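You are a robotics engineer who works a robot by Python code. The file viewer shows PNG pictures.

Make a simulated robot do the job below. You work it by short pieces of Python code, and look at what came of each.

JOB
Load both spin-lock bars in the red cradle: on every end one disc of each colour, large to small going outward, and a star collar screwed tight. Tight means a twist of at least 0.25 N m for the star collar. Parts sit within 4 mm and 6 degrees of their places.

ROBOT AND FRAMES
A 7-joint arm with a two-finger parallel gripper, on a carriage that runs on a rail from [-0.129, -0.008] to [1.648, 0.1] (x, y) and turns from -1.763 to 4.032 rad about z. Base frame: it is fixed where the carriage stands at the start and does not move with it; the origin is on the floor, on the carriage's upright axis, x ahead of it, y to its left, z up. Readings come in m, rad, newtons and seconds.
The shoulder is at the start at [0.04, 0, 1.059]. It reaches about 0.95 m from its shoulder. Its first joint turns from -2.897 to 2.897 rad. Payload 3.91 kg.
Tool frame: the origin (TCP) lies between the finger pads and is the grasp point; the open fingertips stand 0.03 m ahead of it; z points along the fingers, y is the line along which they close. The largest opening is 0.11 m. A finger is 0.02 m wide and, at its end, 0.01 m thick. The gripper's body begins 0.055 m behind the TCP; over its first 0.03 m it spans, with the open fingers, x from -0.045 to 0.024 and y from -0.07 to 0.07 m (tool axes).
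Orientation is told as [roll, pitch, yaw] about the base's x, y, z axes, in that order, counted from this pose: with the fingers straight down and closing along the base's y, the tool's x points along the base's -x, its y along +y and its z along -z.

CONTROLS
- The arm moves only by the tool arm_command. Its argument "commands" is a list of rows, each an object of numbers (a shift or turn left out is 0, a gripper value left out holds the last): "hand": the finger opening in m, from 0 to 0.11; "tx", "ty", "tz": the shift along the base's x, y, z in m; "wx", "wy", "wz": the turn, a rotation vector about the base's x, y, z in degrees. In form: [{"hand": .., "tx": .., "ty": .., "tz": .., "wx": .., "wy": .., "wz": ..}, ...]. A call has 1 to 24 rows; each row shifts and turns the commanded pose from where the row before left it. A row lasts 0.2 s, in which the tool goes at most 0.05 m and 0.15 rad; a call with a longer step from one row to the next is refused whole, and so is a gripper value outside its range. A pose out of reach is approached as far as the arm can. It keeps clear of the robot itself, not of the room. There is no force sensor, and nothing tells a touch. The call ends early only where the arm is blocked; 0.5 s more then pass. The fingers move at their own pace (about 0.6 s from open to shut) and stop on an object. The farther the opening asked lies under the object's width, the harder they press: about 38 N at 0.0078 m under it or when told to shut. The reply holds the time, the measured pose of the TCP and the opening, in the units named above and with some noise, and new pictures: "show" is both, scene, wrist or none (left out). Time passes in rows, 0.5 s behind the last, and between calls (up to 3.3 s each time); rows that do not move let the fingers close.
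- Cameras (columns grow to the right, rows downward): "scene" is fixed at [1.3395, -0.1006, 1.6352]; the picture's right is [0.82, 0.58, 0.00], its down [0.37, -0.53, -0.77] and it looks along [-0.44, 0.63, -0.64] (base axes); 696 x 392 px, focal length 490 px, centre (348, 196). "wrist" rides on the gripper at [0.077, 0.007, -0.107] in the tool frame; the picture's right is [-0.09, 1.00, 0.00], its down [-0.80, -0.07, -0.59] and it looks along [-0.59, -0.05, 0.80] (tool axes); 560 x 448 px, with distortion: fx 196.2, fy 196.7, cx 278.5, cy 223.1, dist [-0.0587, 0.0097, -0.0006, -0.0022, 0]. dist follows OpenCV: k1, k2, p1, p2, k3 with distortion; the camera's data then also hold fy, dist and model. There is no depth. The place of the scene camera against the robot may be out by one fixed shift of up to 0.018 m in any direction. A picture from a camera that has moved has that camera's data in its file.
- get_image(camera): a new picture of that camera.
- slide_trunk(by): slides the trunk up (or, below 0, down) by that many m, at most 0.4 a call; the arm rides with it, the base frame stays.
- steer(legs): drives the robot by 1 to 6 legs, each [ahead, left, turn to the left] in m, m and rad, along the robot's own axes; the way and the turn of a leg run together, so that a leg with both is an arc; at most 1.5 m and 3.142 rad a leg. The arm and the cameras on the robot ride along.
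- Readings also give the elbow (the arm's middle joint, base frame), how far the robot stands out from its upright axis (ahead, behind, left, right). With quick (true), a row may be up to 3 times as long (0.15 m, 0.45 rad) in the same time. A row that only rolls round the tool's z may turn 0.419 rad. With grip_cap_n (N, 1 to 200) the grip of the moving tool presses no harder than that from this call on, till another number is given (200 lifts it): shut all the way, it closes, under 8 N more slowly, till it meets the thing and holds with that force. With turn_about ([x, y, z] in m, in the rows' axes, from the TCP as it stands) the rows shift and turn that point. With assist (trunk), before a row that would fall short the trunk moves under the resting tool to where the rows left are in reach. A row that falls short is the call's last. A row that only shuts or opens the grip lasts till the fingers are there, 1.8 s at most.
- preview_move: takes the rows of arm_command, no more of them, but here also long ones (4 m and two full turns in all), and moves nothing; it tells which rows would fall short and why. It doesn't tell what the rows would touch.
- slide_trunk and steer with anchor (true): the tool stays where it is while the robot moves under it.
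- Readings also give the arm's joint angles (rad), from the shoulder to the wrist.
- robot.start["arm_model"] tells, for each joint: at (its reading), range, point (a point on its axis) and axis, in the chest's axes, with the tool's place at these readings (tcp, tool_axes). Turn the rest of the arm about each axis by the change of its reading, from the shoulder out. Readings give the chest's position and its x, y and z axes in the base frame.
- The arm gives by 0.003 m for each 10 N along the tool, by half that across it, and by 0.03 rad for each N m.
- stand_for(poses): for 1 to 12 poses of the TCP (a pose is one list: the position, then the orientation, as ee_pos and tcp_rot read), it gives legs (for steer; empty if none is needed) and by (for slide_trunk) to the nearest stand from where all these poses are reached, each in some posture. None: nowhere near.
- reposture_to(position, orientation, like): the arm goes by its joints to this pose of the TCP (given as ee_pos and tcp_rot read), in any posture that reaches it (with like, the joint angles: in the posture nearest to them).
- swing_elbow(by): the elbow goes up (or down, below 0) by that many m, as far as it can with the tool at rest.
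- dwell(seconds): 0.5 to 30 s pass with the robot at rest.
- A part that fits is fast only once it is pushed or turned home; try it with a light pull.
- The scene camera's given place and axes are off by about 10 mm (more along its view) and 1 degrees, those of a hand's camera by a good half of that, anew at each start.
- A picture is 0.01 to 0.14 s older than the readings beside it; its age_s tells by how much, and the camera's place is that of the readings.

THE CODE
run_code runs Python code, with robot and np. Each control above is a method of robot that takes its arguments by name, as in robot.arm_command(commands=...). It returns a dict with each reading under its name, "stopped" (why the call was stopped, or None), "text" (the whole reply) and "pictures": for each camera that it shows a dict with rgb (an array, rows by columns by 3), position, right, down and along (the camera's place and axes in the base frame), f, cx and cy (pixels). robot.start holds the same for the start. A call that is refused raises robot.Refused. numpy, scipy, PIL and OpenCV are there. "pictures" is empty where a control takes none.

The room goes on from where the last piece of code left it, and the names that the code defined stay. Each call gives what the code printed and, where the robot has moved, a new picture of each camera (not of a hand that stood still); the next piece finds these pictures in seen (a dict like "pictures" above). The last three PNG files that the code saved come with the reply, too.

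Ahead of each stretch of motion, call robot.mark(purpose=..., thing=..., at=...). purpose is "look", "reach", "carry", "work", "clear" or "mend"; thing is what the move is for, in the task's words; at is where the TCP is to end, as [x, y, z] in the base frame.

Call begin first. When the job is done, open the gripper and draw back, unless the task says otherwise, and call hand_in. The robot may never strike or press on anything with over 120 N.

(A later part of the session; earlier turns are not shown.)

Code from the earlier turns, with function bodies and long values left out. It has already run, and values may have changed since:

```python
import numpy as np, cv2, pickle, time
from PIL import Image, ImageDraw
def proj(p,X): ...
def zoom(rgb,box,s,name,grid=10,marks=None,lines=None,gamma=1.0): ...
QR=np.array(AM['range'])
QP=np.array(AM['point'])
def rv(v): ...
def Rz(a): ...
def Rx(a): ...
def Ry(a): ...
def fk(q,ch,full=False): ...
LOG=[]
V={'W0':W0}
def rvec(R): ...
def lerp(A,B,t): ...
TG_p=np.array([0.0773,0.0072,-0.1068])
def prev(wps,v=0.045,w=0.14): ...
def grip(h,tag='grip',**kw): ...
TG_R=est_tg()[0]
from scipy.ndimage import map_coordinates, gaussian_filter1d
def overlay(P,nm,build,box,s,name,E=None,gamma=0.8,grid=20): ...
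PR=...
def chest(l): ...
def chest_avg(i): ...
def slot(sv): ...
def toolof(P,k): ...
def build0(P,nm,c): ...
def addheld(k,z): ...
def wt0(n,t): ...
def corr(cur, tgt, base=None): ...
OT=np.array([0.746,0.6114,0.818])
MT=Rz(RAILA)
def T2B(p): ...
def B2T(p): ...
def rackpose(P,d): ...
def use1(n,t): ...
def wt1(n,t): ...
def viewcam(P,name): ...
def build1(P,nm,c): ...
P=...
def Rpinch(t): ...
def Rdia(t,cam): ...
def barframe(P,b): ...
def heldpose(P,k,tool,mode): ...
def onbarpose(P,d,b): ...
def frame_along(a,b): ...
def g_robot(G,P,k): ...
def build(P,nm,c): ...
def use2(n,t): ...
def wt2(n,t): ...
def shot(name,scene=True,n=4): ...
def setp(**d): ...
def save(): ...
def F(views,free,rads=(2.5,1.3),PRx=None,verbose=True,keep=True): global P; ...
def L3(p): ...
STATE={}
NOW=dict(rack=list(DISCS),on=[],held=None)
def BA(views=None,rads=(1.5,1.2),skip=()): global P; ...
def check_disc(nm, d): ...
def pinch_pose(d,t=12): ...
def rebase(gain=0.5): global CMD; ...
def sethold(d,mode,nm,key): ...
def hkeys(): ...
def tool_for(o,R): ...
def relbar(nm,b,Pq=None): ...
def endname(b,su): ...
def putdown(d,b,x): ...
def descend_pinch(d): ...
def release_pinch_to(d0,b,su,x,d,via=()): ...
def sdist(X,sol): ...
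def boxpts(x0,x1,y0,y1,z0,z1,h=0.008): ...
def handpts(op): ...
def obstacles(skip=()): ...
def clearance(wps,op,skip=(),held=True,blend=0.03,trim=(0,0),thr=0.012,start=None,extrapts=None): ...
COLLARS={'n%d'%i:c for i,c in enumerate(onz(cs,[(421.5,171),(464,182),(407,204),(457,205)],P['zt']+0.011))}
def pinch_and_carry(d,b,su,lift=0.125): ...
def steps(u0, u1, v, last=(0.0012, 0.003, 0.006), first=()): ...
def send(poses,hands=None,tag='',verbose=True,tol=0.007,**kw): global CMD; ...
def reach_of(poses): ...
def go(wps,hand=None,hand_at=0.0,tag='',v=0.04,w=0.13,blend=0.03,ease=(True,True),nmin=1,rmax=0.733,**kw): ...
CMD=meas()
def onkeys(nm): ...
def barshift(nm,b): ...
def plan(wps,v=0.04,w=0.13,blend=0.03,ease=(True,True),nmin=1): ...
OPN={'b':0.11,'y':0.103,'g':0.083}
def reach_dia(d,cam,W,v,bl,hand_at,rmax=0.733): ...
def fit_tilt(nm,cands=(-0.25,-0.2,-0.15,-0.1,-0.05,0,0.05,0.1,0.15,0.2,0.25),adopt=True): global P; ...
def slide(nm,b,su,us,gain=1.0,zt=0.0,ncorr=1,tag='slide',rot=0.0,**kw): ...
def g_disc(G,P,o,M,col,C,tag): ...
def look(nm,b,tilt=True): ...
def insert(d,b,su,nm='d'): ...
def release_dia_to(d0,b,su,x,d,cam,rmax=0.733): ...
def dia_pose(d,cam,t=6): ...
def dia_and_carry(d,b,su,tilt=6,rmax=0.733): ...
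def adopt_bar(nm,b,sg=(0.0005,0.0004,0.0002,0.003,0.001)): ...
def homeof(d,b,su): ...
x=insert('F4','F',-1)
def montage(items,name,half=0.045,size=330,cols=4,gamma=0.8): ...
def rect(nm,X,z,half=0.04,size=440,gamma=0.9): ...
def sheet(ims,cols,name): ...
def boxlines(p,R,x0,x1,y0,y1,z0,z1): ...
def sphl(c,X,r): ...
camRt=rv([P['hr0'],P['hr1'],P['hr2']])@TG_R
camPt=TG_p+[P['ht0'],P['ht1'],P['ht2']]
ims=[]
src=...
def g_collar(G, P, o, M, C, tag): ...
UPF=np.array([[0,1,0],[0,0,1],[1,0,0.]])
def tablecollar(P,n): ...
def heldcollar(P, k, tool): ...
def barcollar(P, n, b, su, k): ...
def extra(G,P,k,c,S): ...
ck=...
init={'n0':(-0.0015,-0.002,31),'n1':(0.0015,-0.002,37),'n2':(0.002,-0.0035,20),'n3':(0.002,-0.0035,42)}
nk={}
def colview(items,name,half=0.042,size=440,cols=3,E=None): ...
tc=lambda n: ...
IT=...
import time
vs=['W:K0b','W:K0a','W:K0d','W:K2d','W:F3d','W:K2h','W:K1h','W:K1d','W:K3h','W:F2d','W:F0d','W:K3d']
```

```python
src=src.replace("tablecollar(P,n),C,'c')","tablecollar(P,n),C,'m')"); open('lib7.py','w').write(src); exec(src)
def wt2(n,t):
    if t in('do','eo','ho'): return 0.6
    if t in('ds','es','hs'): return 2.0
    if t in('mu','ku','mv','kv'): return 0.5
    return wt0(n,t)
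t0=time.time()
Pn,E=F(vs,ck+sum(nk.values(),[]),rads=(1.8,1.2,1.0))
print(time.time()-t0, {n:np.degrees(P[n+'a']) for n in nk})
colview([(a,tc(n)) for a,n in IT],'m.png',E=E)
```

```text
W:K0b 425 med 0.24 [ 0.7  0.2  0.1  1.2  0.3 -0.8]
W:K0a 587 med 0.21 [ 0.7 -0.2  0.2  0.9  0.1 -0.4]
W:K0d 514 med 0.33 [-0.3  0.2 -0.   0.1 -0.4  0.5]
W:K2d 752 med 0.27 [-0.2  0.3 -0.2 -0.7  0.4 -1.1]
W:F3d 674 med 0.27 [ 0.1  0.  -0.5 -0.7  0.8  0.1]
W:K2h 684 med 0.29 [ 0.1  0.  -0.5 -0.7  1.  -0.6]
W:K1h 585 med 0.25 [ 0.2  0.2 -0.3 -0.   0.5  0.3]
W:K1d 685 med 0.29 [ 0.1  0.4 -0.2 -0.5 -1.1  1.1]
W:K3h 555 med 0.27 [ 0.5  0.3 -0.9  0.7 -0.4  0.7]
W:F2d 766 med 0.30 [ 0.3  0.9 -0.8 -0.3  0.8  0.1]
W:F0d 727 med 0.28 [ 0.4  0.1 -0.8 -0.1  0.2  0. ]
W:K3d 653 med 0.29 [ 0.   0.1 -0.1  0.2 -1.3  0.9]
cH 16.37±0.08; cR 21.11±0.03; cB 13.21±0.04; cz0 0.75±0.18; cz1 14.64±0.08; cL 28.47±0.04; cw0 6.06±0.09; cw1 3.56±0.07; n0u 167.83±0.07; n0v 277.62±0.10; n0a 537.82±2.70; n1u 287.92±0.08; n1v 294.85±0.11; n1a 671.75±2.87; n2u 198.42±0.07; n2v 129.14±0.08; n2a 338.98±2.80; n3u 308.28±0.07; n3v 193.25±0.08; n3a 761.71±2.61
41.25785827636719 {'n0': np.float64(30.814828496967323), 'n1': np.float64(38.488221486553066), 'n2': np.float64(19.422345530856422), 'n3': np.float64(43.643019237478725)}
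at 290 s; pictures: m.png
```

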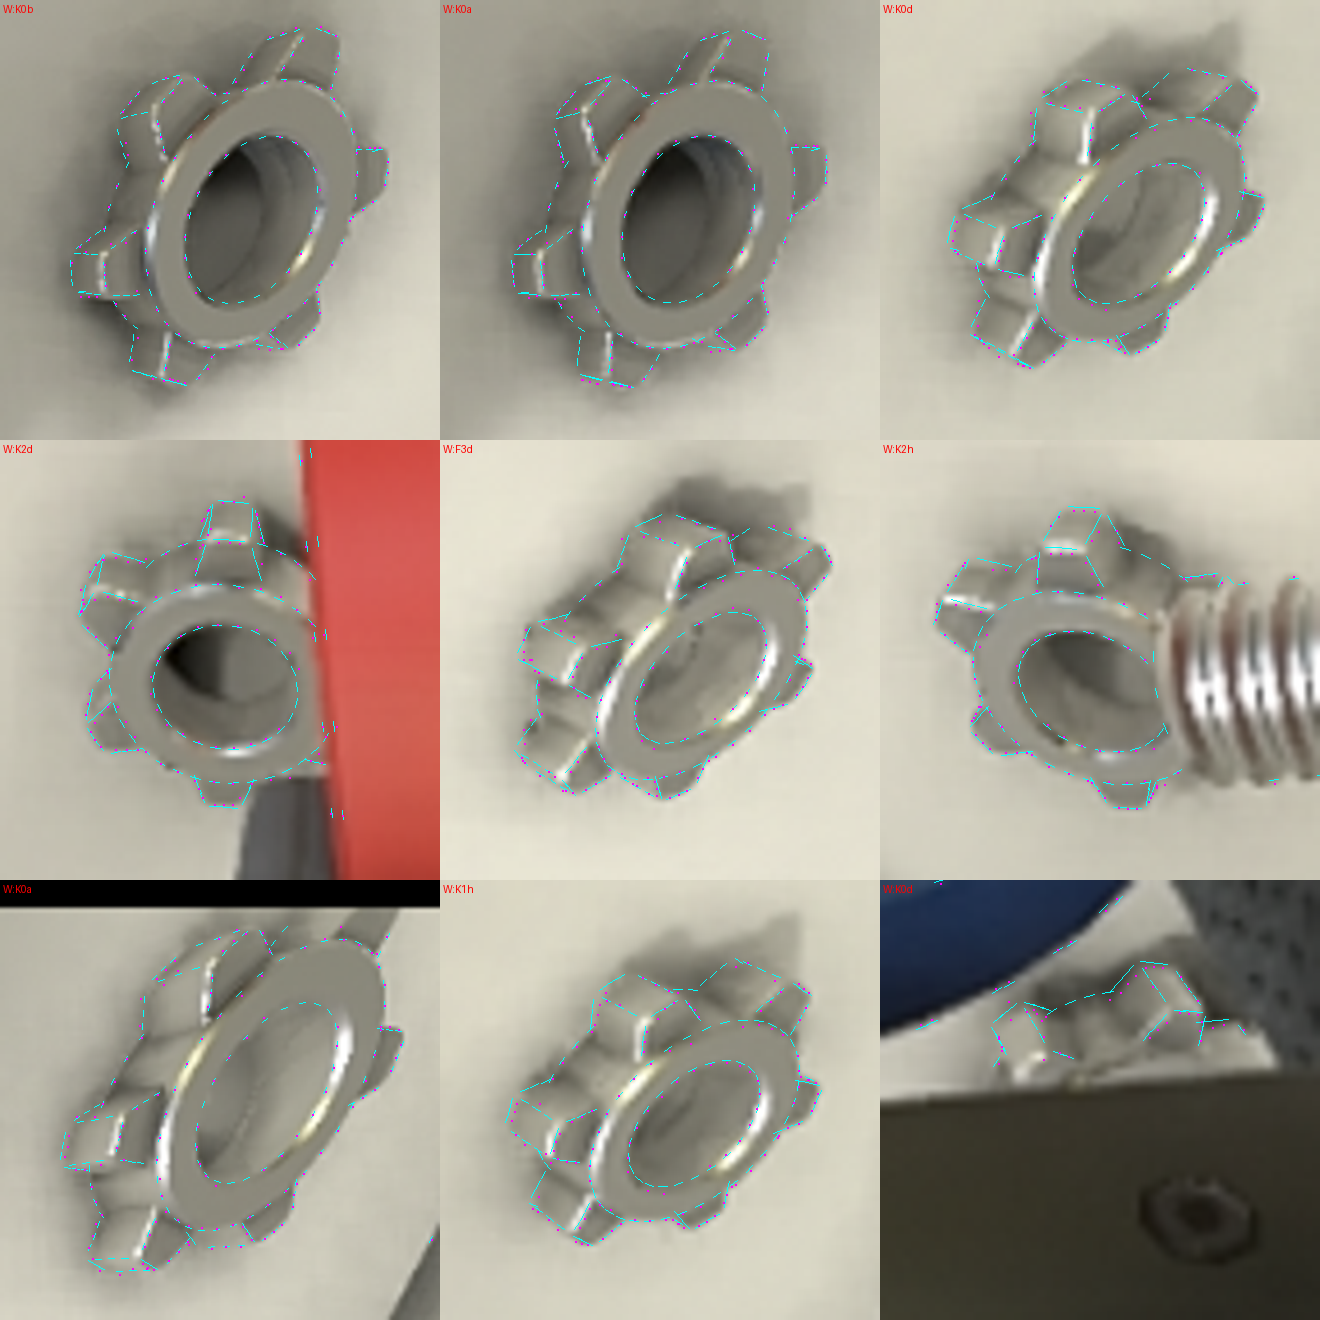

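```python
for k in ck+sum(nk.values(),[]): PR[k]=(P[k],PR[k][1]*0.5)
save()
def unroll(nm,b,su,r=0.0118,s0=0.07,s1=0.155,sc=7000):
    c=viewcam(P,nm); o,M=barframe(P,b); out=M[:,0]*su; up=M[:,2]; sd=np.cross(out,up)
    d=c['position']-o; a0=np.arctan2(d@sd,d@up)
    S=np.arange(s0,s1,1/sc); A=a0+np.linspace(-1.35,1.35,int(2.7*r*sc)); SS,AA=np.meshgrid(S,A)
    X=o+SS[...,None]*out+r*(np.cos(AA)[...,None]*up+np.sin(AA)[...,None]*sd)
    uv=proj(c,X.reshape(-1,3)); im=np.stack([map_coordinates(c['rgb'][...,k].astype(float),[uv[:,1],uv[:,0]],order=3,mode='nearest') for k in range(3)],-1).reshape(SS.shape+(3,))
    I=Image.fromarray(np.clip(255*(np.clip(im,0,255)/255)**0.8,0,255).astype(np.uint8)); dd=ImageDraw.Draw(I)
    for s in np.arange(0.08,0.155,0.01): x=(s-s0)*sc; dd.line([(x,0),(x,10)],fill=(255,255,0)); dd.text((x+2,0),'%d'%round(s*1e3),fill=(255,255,0))
    dd.text((3,20),'%s a0=%d d=%d'%(nm,np.degrees(a0),1e3*np.linalg.norm(d-out*0.13)),fill=(0,255,0)); return I,im,S,A
cand=[]
for nm in STATE:
    if nm not in V or nm[0] not in 'FK': continue
    c=viewcam(P,'W:'+nm)
    for b in 'FB':
        for su in (-1,1):
            o,M=barframe(P,b); X=o+M[:,0]*su*0.135; d=X-c['position']; L=np.linalg.norm(d)
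            if d@c['along']/L>0.5 and L<0.2 and abs(d@M[:,0])/L<0.45: cand.append((round(float(L),3),nm,b,su,round(float(d@M[:,0]/L),2)))
cand.sort(); print(cand[:60])
```

```text
[(0.124, 'F7d', 'F', -1, -0.34), (0.125, 'F2d', 'F', 1, 0.31), (0.125, 'K1d', 'B', 1, 0.32), (0.125, 'K6d', 'B', -1, -0.32), (0.127, 'F3d', 'F', 1, 0.29), (0.127, 'F4d', 'F', -1, -0.33), (0.127, 'F5d', 'F', -1, -0.33), (0.127, 'F7e1', 'F', -1, -0.37), (0.127, 'K0d', 'B', 1, 0.31), (0.127, 'K0d2', 'B', 1, 0.31), (0.127, 'K4d', 'B', -1, -0.32), (0.128, 'F0d', 'F', 1, 0.3), (0.128, 'K1e1', 'B', 1, 0.36), (0.128, 'K3d', 'B', 1, 0.33), (0.128, 'K3e1', 'B', 1, 0.34), (0.128, 'K7d', 'B', -1, -0.32), (0.129, 'F3e1', 'F', 1, 0.35), (0.129, 'F4e1', 'F', -1, -0.32), (0.13, 'F2e1', 'F', 1, 0.3), (0.13, 'F7f', 'F', -1, -0.41), (0.13, 'K0e', 'B', 1, 0.27), (0.13, 'K6f', 'B', -1, -0.42), (0.131, 'F3f', 'F', 1, 0.41), (0.131, 'F5f', 'F', -1, -0.42), (0.131, 'K1f', 'B', 1, 0.41), (0.132, 'F2f', 'F', 1, 0.35), (0.132, 'K3f', 'B', 1, 0.42), (0.132, 'K4f', 'B', -1, -0.41), (0.133, 'F0f', 'F', 1, 0.41), (0.133, 'F4f', 'F', -1, -0.4), (0.133, 'K0f', 'B', 1, 0.32), (0.134, 'K7f', 'B', -1, -0.42), (0.171, 'F1g', 'F', 1, -0.06), (0.172, 'F1e', 'F', 1, -0.12), (0.172, 'F1f', 'F', 1, -0.1), (0.174, 'F1d', 'F', 1, -0.17), (0.174, 'K2f', 'B', 1, -0.07), (0.175, 'F6d', 'F', -1, 0.16), (0.175, 'F6f', 'F', -1, 0.09), (0.176, 'K2d', 'B', 1, -0.16), (0.176, 'K5f', 'B', -1, 0.09), (0.178, 'K5d', 'B', -1, 0.16), (0.18, 'F1h', 'F', 1, 0.31), (0.181, 'F6h', 'F', -1, -0.29), (0.183, 'K2h', 'B', 1, 0.3), (0.183, 'K5h', 'B', -1, -0.29)]
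at 290 s; pictures: none, as the robot has not moved
```

```python
U={}; ims=[]
for nm,b,su in [('K0d','B',1),('K2d','B',1),('F3d','F',1),('F1d','F',1),('K6d','B',-1),('K5d','B',-1),('F7d','F',-1),('F6d','F',-1)]:
    I,im,S,A=unroll('W:'+nm,b,su); U[nm]=(im,S,A); ims.append(I)
sheet(ims,2,'m.png')
montage([('W:K0d',barframe(P,'B')[0]+MT[:,0]*0.135),('W:K2d',barframe(P,'B')[0]+MT[:,0]*0.135),('W:F7d',barframe(P,'F')[0]-MT[:,0]*0.135),('W:K5d',barframe(P,'B')[0]-MT[:,0]*0.135)],'m2.png',half=0.03,size=600,cols=2)
```

```text
at 290 s; pictures: m.png, m2.png
```

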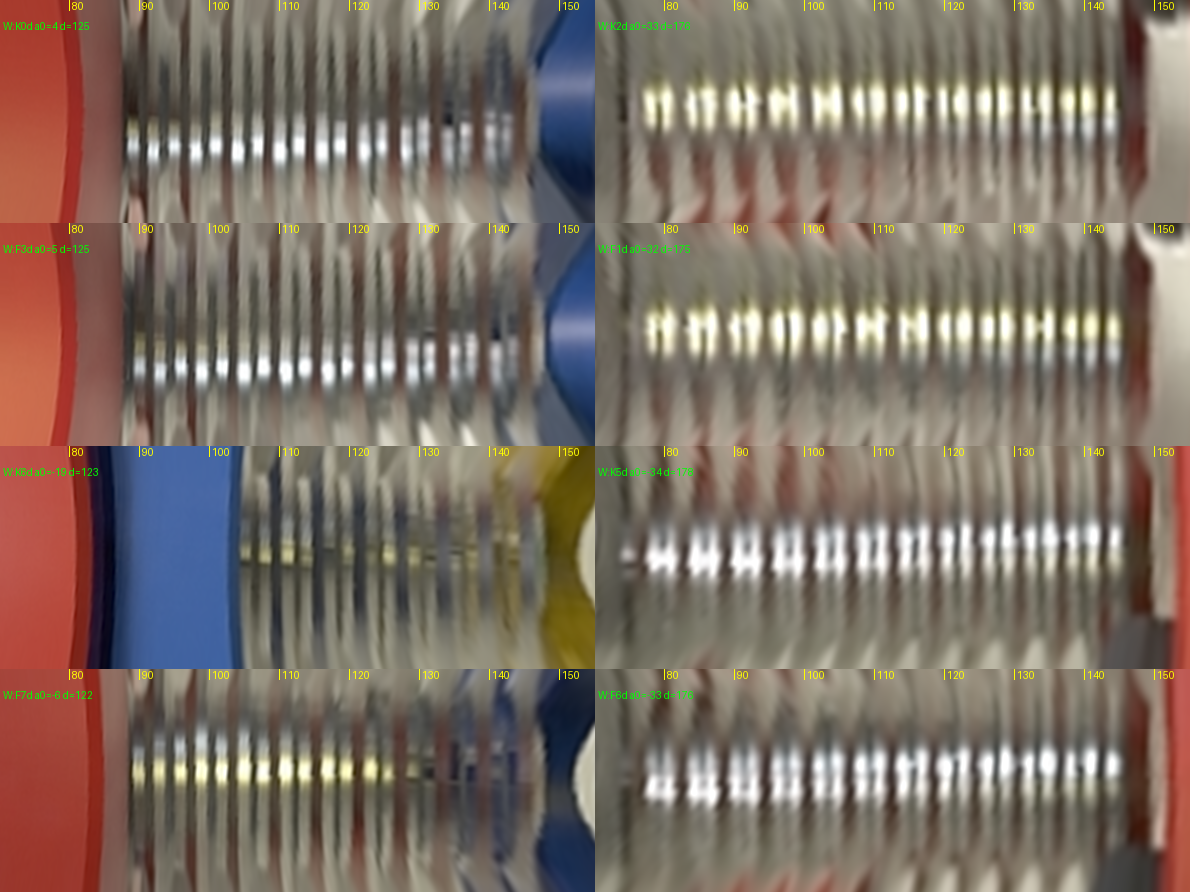

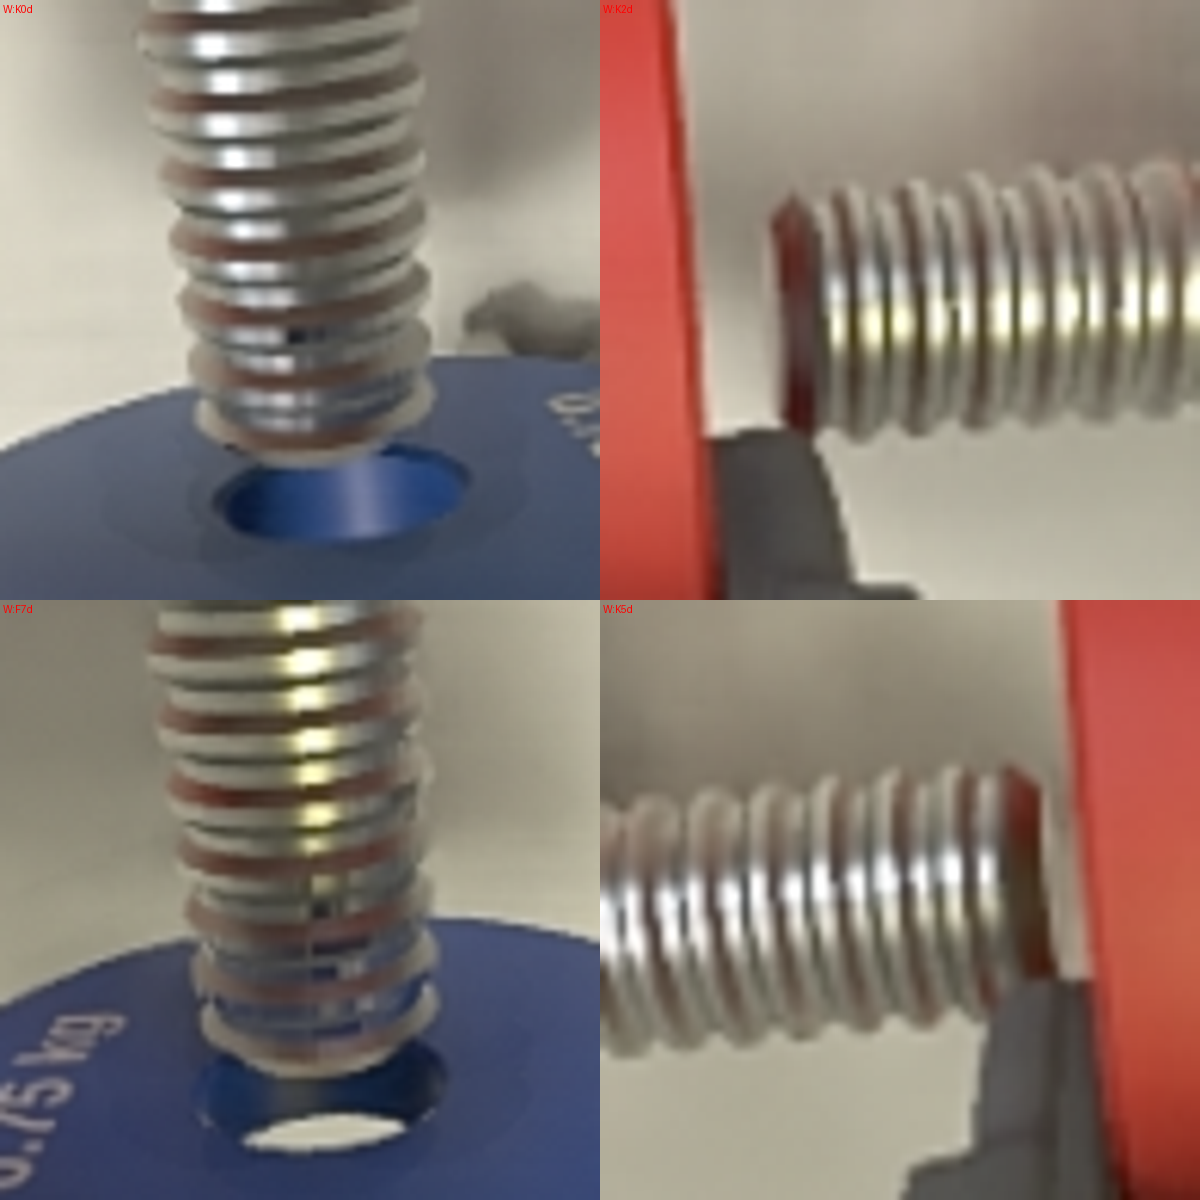

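```python
for nm,(im,S,A) in U.items():
    g=im[...,0]-0.5*(im[...,1]+im[...,2]); lo=0.108 if nm=='K6d' else 0.093; m=(S>lo)&(S<0.142); g=g[:,m]; g=(g-g.mean(1,keepdims=True))*np.hanning(m.sum())
    ma=np.abs(A-A.mean())<1.0
    best=max(((abs(np.sum(g[ma]*np.exp(-2j*np.pi*(S[m][None]-L*A[ma][:,None]/(2*np.pi))/p))),p,L) for p in np.arange(0.0055,0.0068,0.00005) for L in np.arange(-0.014,0.0141,0.001)))
    print(nm,np.round(best[1]*1e3,2),np.round(best[2]*1e3,1))
def Raxial(b,su,phi):
    # tool z inward along the bar, camera turned phi from up, positive = tightening (about tool z)
    o,M=barframe(P,b); z=-su*M[:,0]; x=M[:,2]; return np.stack([x,np.cross(z,x),z],1)@Rz(phi)
def Paxial(b,su,s):
    o,M=barframe(P,b); return o+su*M[:,0]*s
def swivel_ik(p,R,ch,psi):
    # posture with the elbow turned psi about the shoulder-wrist line (0 = up)
    sh=np.array(ch[:3])+0.04*np.array([np.cos(ch[3]),np.sin(ch[3]),0]); w=p-0.205*R[:,2]; d=w-sh; D=np.linalg.norm(d); d/=D
    L1=np.linalg.norm(QP[3]-QP[1]); L2=np.linalg.norm(QP[5]-QP[3]); a=(L1*L1-L2*L2+D*D)/(2*D); h=np.sqrt(max(L1*L1-a*a,1e-6))
    up=np.array([0,0,1.])-d*d[2]; up/=np.linalg.norm(up); e=sh+a*d+h*(np.cos(psi)*up+np.sin(psi)*np.cross(d,up))
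    from scipy.optimize import least_squares
    def f(q):
        pp,RR,pts,_=fk(q,ch,True); return np.r_[pp-p,0.3*rvec(RR@R.T),0.5*(pts[3]-e)]
    best=None
    for q5 in (-1.5,0,1.5):
        for q7 in (-2,0,2):
            s=least_squares(f,[0,0.9,psi,1.2,q5,1.2,q7],bounds=(np.r_[QR[:5,0],0,-3.3],np.r_[QR[:5,1],2.6,3.3]),max_nfev=60)
            if best is None or s.cost<best.cost: best=s
            if best.cost<1e-7: return best.x,D
    return best.x,D
def chest_u(u):
    h=chest_avg(len(LOG)-1); sh=h[:3]+0.04*np.array([np.cos(h[3]),np.sin(h[3]),0]); u0=np.ravel(B2T(sh))[0]; h=np.array(h,float); h[:3]+=MT[:,0]*(u-u0); return h
h=chest_avg(len(LOG)-1); print(h, LOG[-1]['elbow'])
np.set_printoptions(precision=2,suppress=True,linewidth=160)
for b,su,us in (('F',1,(0.263,0.36,0.45)),('B',1,(0.263,0.36,0.45)),('F',-1,(-0.2,-0.3,-0.4)),('B',-1,(-0.2,-0.3,-0.4))):
    for u in us:
        for psi in (-0.6,0,0.6):
            q,D=swivel_ik(Paxial(b,su,0.18),Raxial(b,su,0),chest_u(u),psi); print(b,su,u,psi,q,round(D,3))
```

```text
K0d 6.0 -0.0
K2d 6.5 -2.0
F3d 5.95 -1.0
F1d 6.15 2.0
K6d 6.05 -0.0
K5d 6.05 1.0
F7d 6.0 -0.0
F6d 6.05 -0.0
[1.0472 0.064  1.0593 1.5778] [0.9386, 0.4021, 1.2696]
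F 1 0.263 -0.6 [-0.31  1.12 -0.64  1.93  1.62  2.14  0.18] 0.483
F 1 0.263 0 [ 0.22  0.97 -0.    1.93  1.31  1.64  0.23] 0.483
F 1 0.263 0.6 [0.74 1.12 0.64 1.93 0.94 1.18 0.45] 0.483
F 1 0.36 -0.6 [-0.54  1.11 -0.64  1.98  1.85  2.09  0.26] 0.468
F 1 0.36 0 [ 0.    0.95 -0.    1.98  1.51  1.58  0.2 ] 0.468
F 1 0.36 0.6 [0.54 1.11 0.64 1.98 1.17 1.08 0.32] 0.468
F 1 0.45 -0.6 [-0.74  1.11 -0.64  1.97  2.07  2.02  0.37] 0.472
F 1 0.45 0 [-0.2   0.96 -0.    1.97  1.71  1.54  0.21] 0.472
F 1 0.45 0.6 [0.34 1.11 0.64 1.97 1.39 1.03 0.22] 0.472
B 1 0.263 -0.6 [-0.2   1.3  -0.6   1.27  1.91  2.05  0.7 ] 0.641
B 1 0.263 0 [ 0.14  1.2  -0.    1.27  1.42  1.69  0.67] 0.641
B 1 0.263 0.6 [0.49 1.3  0.6  1.27 0.93 1.36 0.81] 0.641
B 1 0.36 -0.6 [-0.37  1.29 -0.61  1.33  2.03  1.96  0.72] 0.63
B 1 0.36 0 [-0.01  1.18 -0.    1.33  1.54  1.6   0.64] 0.63
B 1 0.36 0.6 [0.35 1.28 0.61 1.33 1.05 1.23 0.75] 0.63
B 1 0.45 -0.6 [-0.52  1.29 -0.61  1.31  2.14  1.86  0.77] 0.633
B 1 0.45 0 [-0.16  1.18 -0.    1.31  1.66  1.51  0.65] 0.633
B 1 0.45 0.6 [0.2  1.29 0.61 1.31 1.17 1.14 0.71] 0.633
F -1 -0.2 -0.6 [-0.96  1.14 -0.63  1.86 -0.81  1.27 -0.53] 0.502
F -1 -0.2 0 [-0.45  0.99  0.    1.86 -1.19  1.68 -0.27] 0.502
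F -1 -0.2 0.6 [ 0.06  1.14  0.63  1.86 -1.5   2.16 -0.15] 0.502
F -1 -0.3 -0.6 [-0.78  1.11 -0.64  1.96 -1.03  1.14 -0.4 ] 0.474
F -1 -0.3 0 [-0.24  0.96  0.    1.96 -1.39  1.61 -0.22] 0.474
F -1 -0.3 0.6 [ 0.29  1.11  0.64  1.96 -1.7   2.12 -0.2 ] 0.474
F -1 -0.4 -0.6 [-0.56  1.11 -0.64  1.99 -1.27  1.06 -0.27] 0.467
F -1 -0.4 0 [-0.02  0.95  0.    1.99 -1.6   1.56 -0.2 ] 0.467
F -1 -0.4 0.6 [ 0.52  1.11  0.64  1.99 -1.95  2.07 -0.31] 0.467
B -1 -0.2 -0.6 [-0.67  1.33 -0.6   1.18 -0.86  1.46 -0.86] 0.656
B -1 -0.2 0 [-0.35  1.24 -0.    1.18 -1.35  1.76 -0.71] 0.656
B -1 -0.2 0.6 [-0.03  1.33  0.6   1.18 -1.85  2.1  -0.72] 0.656
B -1 -0.3 -0.6 [-0.54  1.29 -0.61  1.3  -0.97  1.31 -0.79] 0.636
B -1 -0.3 0 [-0.19  1.19 -0.    1.3  -1.46  1.66 -0.66] 0.636
B -1 -0.3 0.6 [ 0.16  1.29  0.61  1.3  -1.95  2.02 -0.71] 0.636
B -1 -0.4 -0.6 [-0.39  1.29 -0.61  1.33 -1.1   1.19 -0.73] 0.63
B -1 -0.4 0 [-0.03  1.18 -0.    1.33 -1.59  1.56 -0.65] 0.63
B -1 -0.4 0.6 [ 0.33  1.29  0.61  1.33 -2.08  1.92 -0.74] 0.63
at 290 s; pictures: none, as the robot has not moved
```

```python
src2='''
def handpts(op):
    D={}
    D['finger']=np.concatenate([boxpts(-.01,.01,s*op/2,s*(op/2+.01),.009,.03,.005) for s in(-1,1)]+[boxpts(-.0105,.0105,s*op/2,s*(op/2+.016),-.055,.009) for s in(-1,1)])
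    D['body']=np.concatenate([boxpts(-.024,.024,-.064,.064,-.10,-.055,.012),boxpts(-.046,-.02,-.02,.02,-.105,-.055,.012)])
    D['cam']=boxpts(-.016,.016,-.013,.013,-.024,.002,.008)@camRt.T+camPt
    a=np.arange(18)*2*np.pi/18; D['wrist']=np.concatenate([np.stack([r*np.cos(a),r*np.sin(a),0*a+z],1) for z,r in((-.11,.036),(-.13,.038),(-.15,.039),(-.17,.039),(-.19,.04),(-.205,.041),(-.22,.039),(-.235,.028),(-.246,.002))])
    return D
def Raxial(b,su,phi):
    o,M=barframe(P,b); z=-su*M[:,0]; x=M[:,2]; return np.stack([x,np.cross(z,x),z],1)@Rz(phi)
def Paxial(b,su,s):
    o,M=barframe(P,b); return o+su*M[:,0]*s
FLIP=np.diag([1.,-1,-1])
def pickpose(n,ang,t=0.,gap=0.0025,xo=0.):
    # camera towards table angle about ang (deg), snapped so that the pads meet two lobe tips; t: lean of the wrist to the camera side
    a=P[n+'a']-np.pi/2; a+=np.round((np.radians(ang)-a)/(np.pi/3))*np.pi/3; t=np.radians(t)
    R=MT@Rz(a)@FLIP@Ry(-t); o,M=tablecollar(P,n)
    zc=0.03-(P['cH']/2-gap-(0.01+xo)*np.sin(t))/np.cos(t)
    return o-R@np.array([-xo,0,zc]),R
def collarpts(k):
    o,M=heldcollar(P,k,(np.zeros(3),np.eye(3))); a=np.arange(24)*np.pi/12
    return np.concatenate([o+M[:,0]*s*P['cH']/2+P['cL']*(np.cos(a)[:,None]*M[:,1]+np.sin(a)[:,None]*M[:,2]) for s in(-1,1)])
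def T_(p): return np.round(np.ravel(B2T(p))*1e3,1)
'''
open('lib8.py','w').write(src2); exec(src2)
np.set_printoptions(precision=4,suppress=True,linewidth=160)
for n in nk: COLLARS[n]=tablecollar(P,n)[0]
NOW['col']={n:('table',) for n in nk}
g=pickpose('n3',-46); print(T_(g[0]),reach_of([g]))
p0,R=CMD; out=-MT[:,0]
W=[(p0+out*0.006-R[:,2]*0.03,R),(p0+out*0.004-R[:,2]*0.03+[0,0,0.085],R)]
print([T_(w[0]) for w in W], R)
above=(g[0]+[0,0,0.035],g[1])
mid=(np.ravel(T2B([0.20,0.09,0.205])),lerp((p0,R),g,0.8)[1])
Wp=W+[mid,(g[0]+[0,0,0.10],g[1]),above]
print(reach_of(Wp)); 
held=NOW['held']; NOW['held']=None
print(clearance(Wp,OPN['g'] if 'g' in OPN else 0.085,blend=[0.015,0.025,0.06,0.04],thr=0.025,trim=(0.0,0))); NOW['held']=held; print(OPN)
print(prev(Wp))
```

```text
[308.3 193.3  32.6] [0.719]
[array([-128.8,  -89.9,  129.7]), array([-126.8,  -89.9,  214.7])] [[ 0.9977  0.0636  0.022 ]
 [ 0.0609 -0.9925  0.1061]
 [ 0.0286 -0.1045 -0.9941]]
[0.5855 0.6034 0.6378 0.7254 0.7197]
[(-0.5, 'finger', 'F5', 0.0), (10.3, 'finger', 'F7', 0.0), (18.6, 'body', 'F6', 0.0), (19.5, 'body', 'F7', 0.0), (20.5, 'finger', 'n3', 4.98), (23.1, 'finger', 'F6', 0.0)]
{'b': 0.11, 'y': 0.103, 'g': 0.083}
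every row is in reach
at 290 s; pictures: scene, wrist
```

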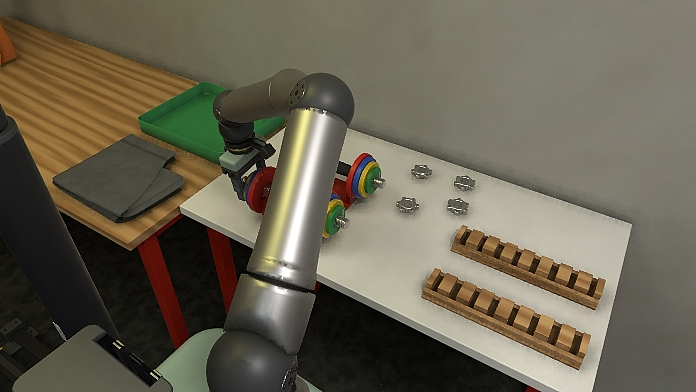

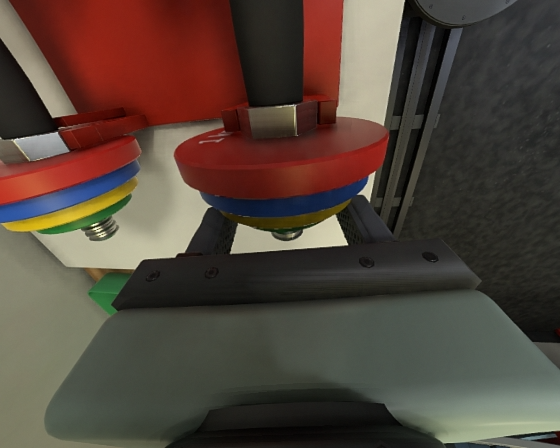

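```python
W,v,bl=release_dia_to('F4','F',-1,x,None,None)
robot.mark(purpose='reach',thing='star collar',at=L3(g[0]))
above=(g[0]+[0,0,0.028],g[1])
go(W+[mid,(g[0]+[0,0,0.10],g[1]),above],hand=0.072,hand_at=2.5,tag='n3a',v=v+[0.046,0.044,0.028],blend=bl+[0.06,0.04])
shot('n3a',scene=True)
def relcollar(nm,o,M):
    p,R=toolof(P,nm); return R.T@(o-p),R.T@M
def looktable(nm,n,rads=(3,1.6,1.0)):
    keys=[n+'u',n+'v',n+'a']; PRx=dict(PR); 
    for k in keys[:2]: PRx[k]=(P[k],0.002)
    PRx[keys[2]]=(P[keys[2]],0.03); old=[P[k] for k in keys]
    _,E=F(['W:'+nm],keys,rads=rads,PRx=PRx); print('moved',np.round((np.array([P[k] for k in keys])-old)*1e3,1))
    o,M=relcollar(nm,*tablecollar(P,n)); print('in tool frame mm',np.round(o*1e3,1)); COLLARS[n]=tablecollar(P,n)[0]
    colview([('W:'+nm,tc(n))],'m.png',half=0.055,size=800,cols=1,E=E); return E
E=looktable('n3a','n3')
```

```text
t 290.1 stop None p [0.6293 0.5184 0.9192] err mm [-0.3  1.   1.3] rot err mrad [ 5.5  7.5 -1.6] open 0.0832 q [-0.244, 0.904, 0.894, 1.566, -0.908, 1.054, -0.211] chest z 1.0591
t 294.6 stop None p [1.0413 0.826  0.88  ] err mm [-0.7  3.   1.3] rot err mrad [-2.1 -0.3  1.7] open 0.0722 q [0.22, 1.283, 0.731, 0.688, -0.717, 1.337, -0.586] chest z 1.0596
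W:n3a 446 med 0.31 [ 1.1  0.2 -0.1  0.2  0.4  0.4]
n3u 308.63±0.17; n3v 193.30±0.14; n3a 765.72±4.09
moved [0.4 0.  4. ]
in tool frame mm [ 2.   2.3 53.5]
at 295 s; pictures: scene, wrist, m.png
```

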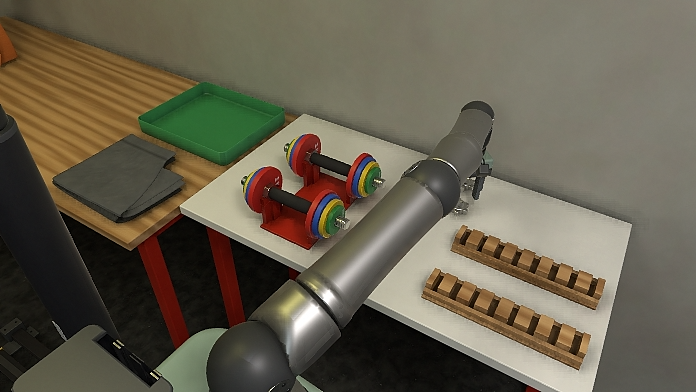

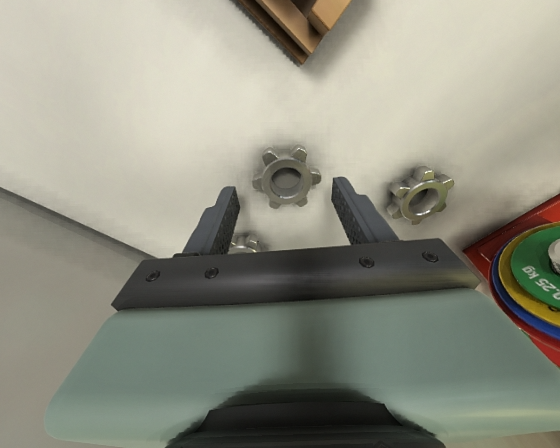

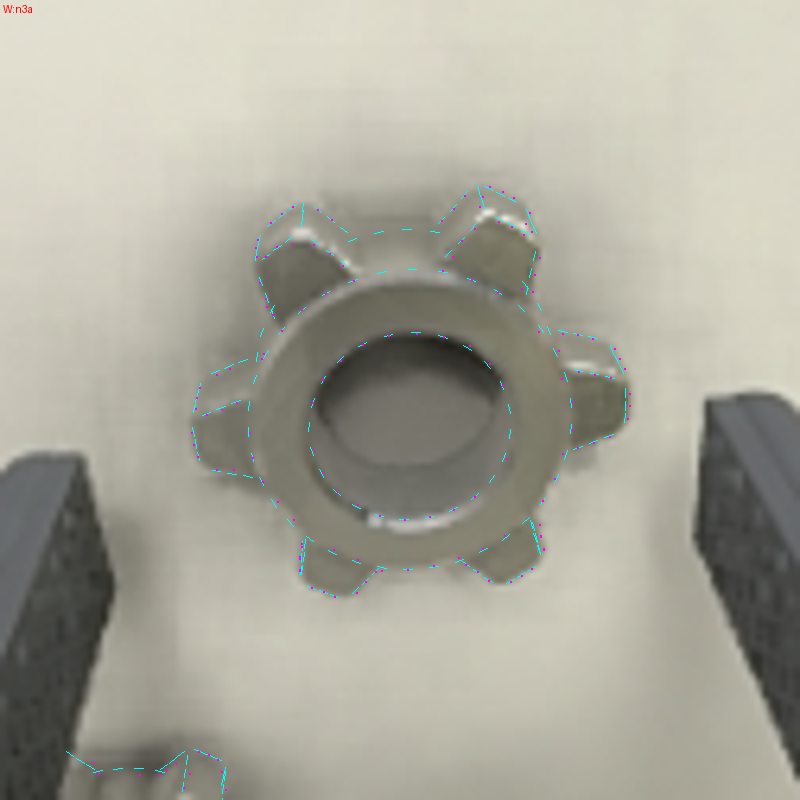

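```python
def toward(nm,tgt,gain=0.7):
    # command that brings the tool from its pose at picture nm to tgt, with part of the tracking error taken out
    full=corr(toolof(P,nm),tgt); return lerp(tgt,full,gain)
g=pickpose('n3',-46); c=toward('n3a',g,0.75)
go([(c[0]+[0,0,0.012],c[1]),c],tag='n3b',v=[0.014,0.007],blend=0.005,nmin=4)
shot('n3b',scene=False); E=looktable('n3b','n3')
```

```text
t 295.9 stop None p [1.041  0.8232 0.8506] err mm [-1.   2.5  0.9] rot err mrad [-3.1  0.4 -0.9] open 0.0722 q [0.227, 1.307, 0.716, 0.723, -0.721, 1.283, -0.574] chest z 1.0596
W:n3b 313 med 0.28 [ 1.2  0.1 -0.1  0.1  0.2  0.5]
n3u 308.50±0.19; n3v 192.99±0.17; n3a 768.02±3.57
moved [-0.1 -0.3  2.3]
in tool frame mm [ 0.4  0.3 24.2]
at 296 s; pictures: scene, wrist, m.png
```

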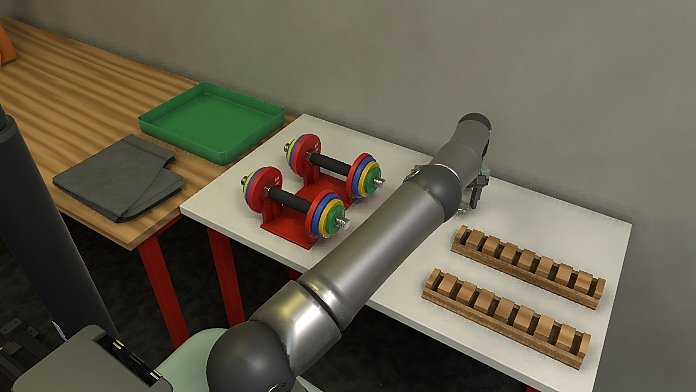

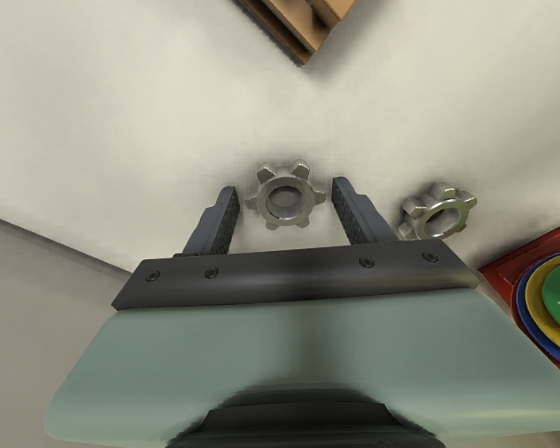

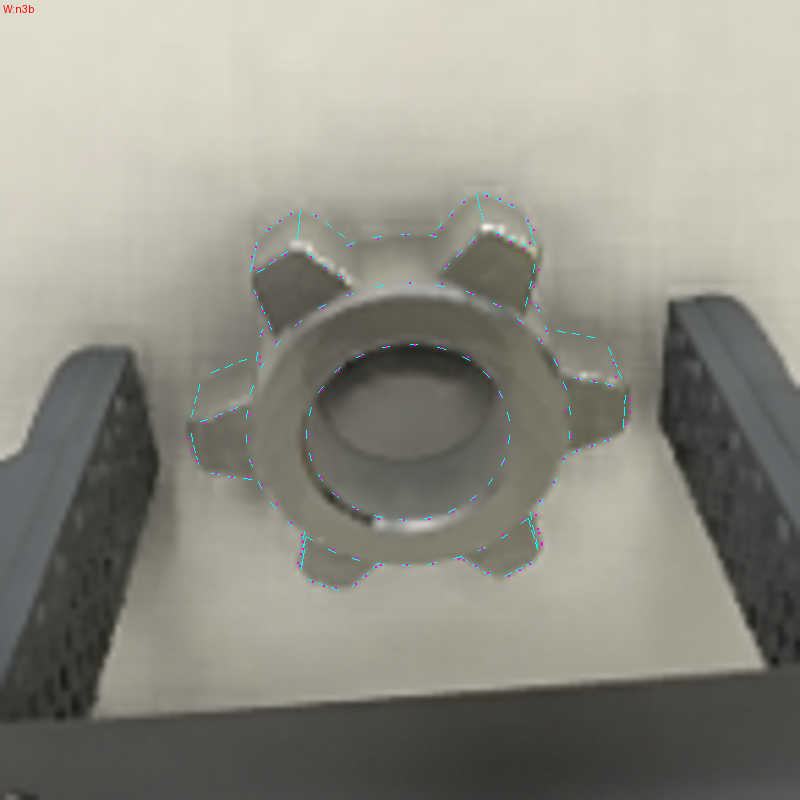

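```python
GR=0.047; OP=0.067
def heldkeys(k): return [k+x for x in '012xtr']
def takecollar(n,nm,t=0.):
    o,M=relcollar(nm,*tablecollar(P,n)); k='h'+n
    grip(GR); NOW['col'][n]=('held',k); COLLARS.pop(n,None)
    setp(**{k+'0':(o[0],0.001),k+'1':(0.,0.0003),k+'2':(o[2],0.001),k+'x':(0.,0.006),k+'t':(np.radians(t),0.012),k+'r':(0.,0.015)})
    shot(n+'c',scene=False); _,E=F(['W:'+n+'c'],heldkeys(k),rads=(2,1.2))
    colview([('W:'+n+'c',heldcollar(P,k,toolof(P,n+'c'))[0])],'m.png',half=0.055,size=800,cols=1,E=E)
takecollar('n3','n3b')
def toolfor(k,b,su,s,phi):
    # tool pose that has the held collar on the bar's axis, centre at s, camera side turned phi from up
    o,M=heldcollar(P,k,(np.zeros(3),np.eye(3))); z=-M[:,0]; x=np.cross([0,1.,0],z); x/=np.linalg.norm(x); Rc=np.stack([x,np.cross(z,x),z],1)
    R=Raxial(b,su,phi)@Rc.T; return Paxial(b,su,s)-R@o,R
k='hn3'; ph0=np.radians(-120); pre=toolfor(k,'F',1,0.164,ph0); p0,R=CMD
far=(pre[0]+MT[:,0]*0.022+[0,0,0.012],pre[1])
mid=(np.ravel(T2B([0.25,-0.03,0.15])),lerp(CMD,pre,0.85)[1])
Wp=[(p0+[0,0,0.07],R),mid,far,pre]; bl=[0.045,0.05,0.012]
print([T_(w[0]) for w in Wp]); print(reach_of(Wp)); print(clearance(Wp,0.057,blend=bl,thr=0.03,extrapts=collarpts(k),trim=(0.3,0))); print(prev(Wp))
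for w in Wp: print(swivel_ik(*w,chest_avg(len(LOG)-1),0.7)[0].round(2))
```

```text
t 296.5 stop None p [1.041  0.8234 0.8508] err mm [-0.9  2.8  1.1] rot err mrad [-2.8  0.4 -1.3] open 0.0574 q [0.227, 1.307, 0.716, 0.721, -0.721, 1.283, -0.574] chest z 1.0596
W:n3c 333 med 0.30 [ 1.2 -0.2 -0.1  0.1  0.3  0.5]
hn30 0.54±0.22; hn31 -0.12±0.07; hn32 24.10±0.35; hn3x -0.94±5.02; hn3t 2.77±6.50; hn3r 5.10±3.87
[array([308.1, 190.9, 101.7]), array([250., -30., 150.]), array([210. , -83.8,  97.9]), array([188. , -83.8,  85.9])]
[0.7193 0.5325 0.4856 0.4832]
[(9.7, 'wrist', 'rack', 4.0), (18.2, 'part', 'barF', 3.96), (18.4, 'body', 'table', 4.0), (19.4, 'finger', 'barF', 4.0), (20.6, 'part', 'table', 0.3), (22.8, 'finger', 'table', 0.3), (25.5, 'cam', 'table', 4.0), (29.6, 'cam', 'rack', 3.22), (29.9, 'body', 'rack', 2.71)]
every row is in reach
[ 0.24  1.22  0.75  0.72 -0.71  1.38 -0.58]
[ 0.89  1.03  0.85  1.75  0.62  1.15 -1.23]
[ 0.86  1.15  0.74  1.92  0.82  1.15 -1.54]
[ 0.82  1.17  0.72  1.93  0.86  1.11 -1.58]
at 297 s; pictures: scene, wrist, m.png
```

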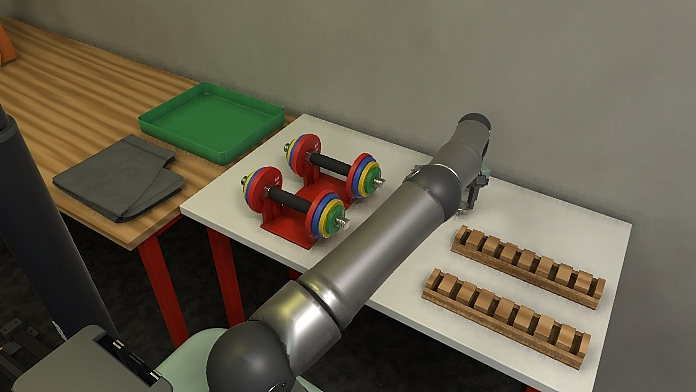

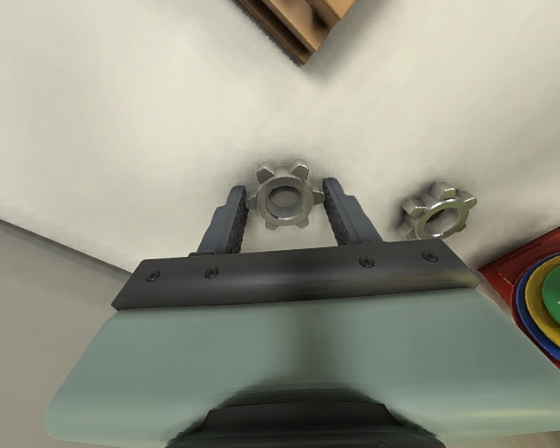

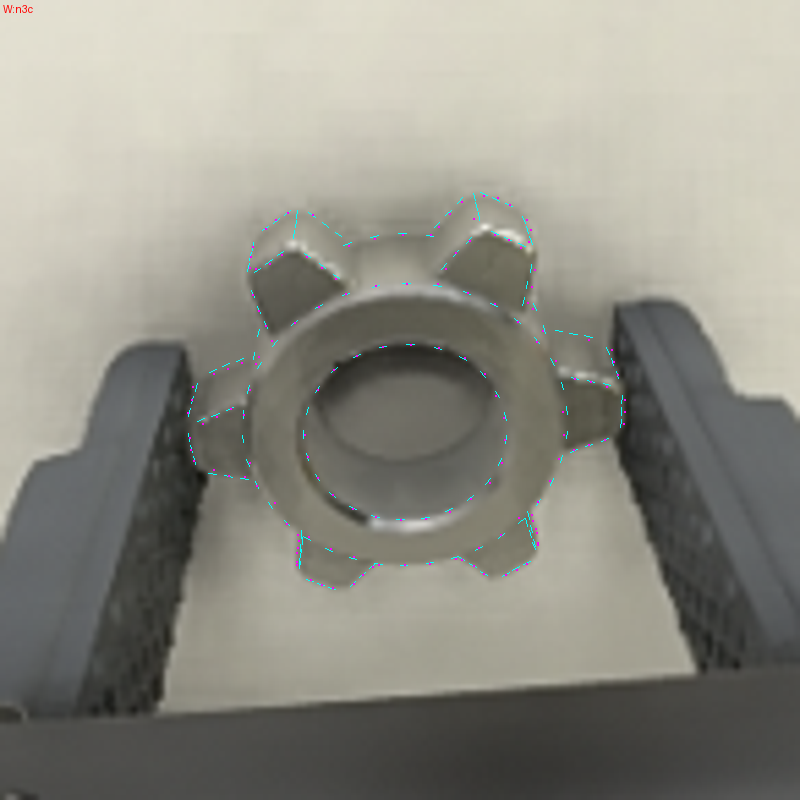

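```python
rebase(0.5)
robot.mark(purpose='carry',thing='star collar to the '+endname('F',1),at=L3(toolfor(k,'F',1,0.152,ph0)[0]))
Wp[0]=(CMD[0]+[0,0,0.07],CMD[1])
go(Wp,tag='n3d',v=[0.03,0.042,0.025,0.009],blend=bl)
shot('n3d',scene=True)
overlay(P,'W:n3d',build,(130,40,450,280),3.5,'m.png',grid=0)
```

```text
t 300.8 stop None p [0.9394 0.5405 0.9019] err mm [ 0.7  1.3 -1.9] rot err mrad [ 2.3 -3.3 -1.6] open 0.0574 q [1.154, 1.698, 1.251, 1.925, -0.003, 0.829, -0.867] chest z 1.0616
at 301 s; pictures: scene, wrist, m.png
```

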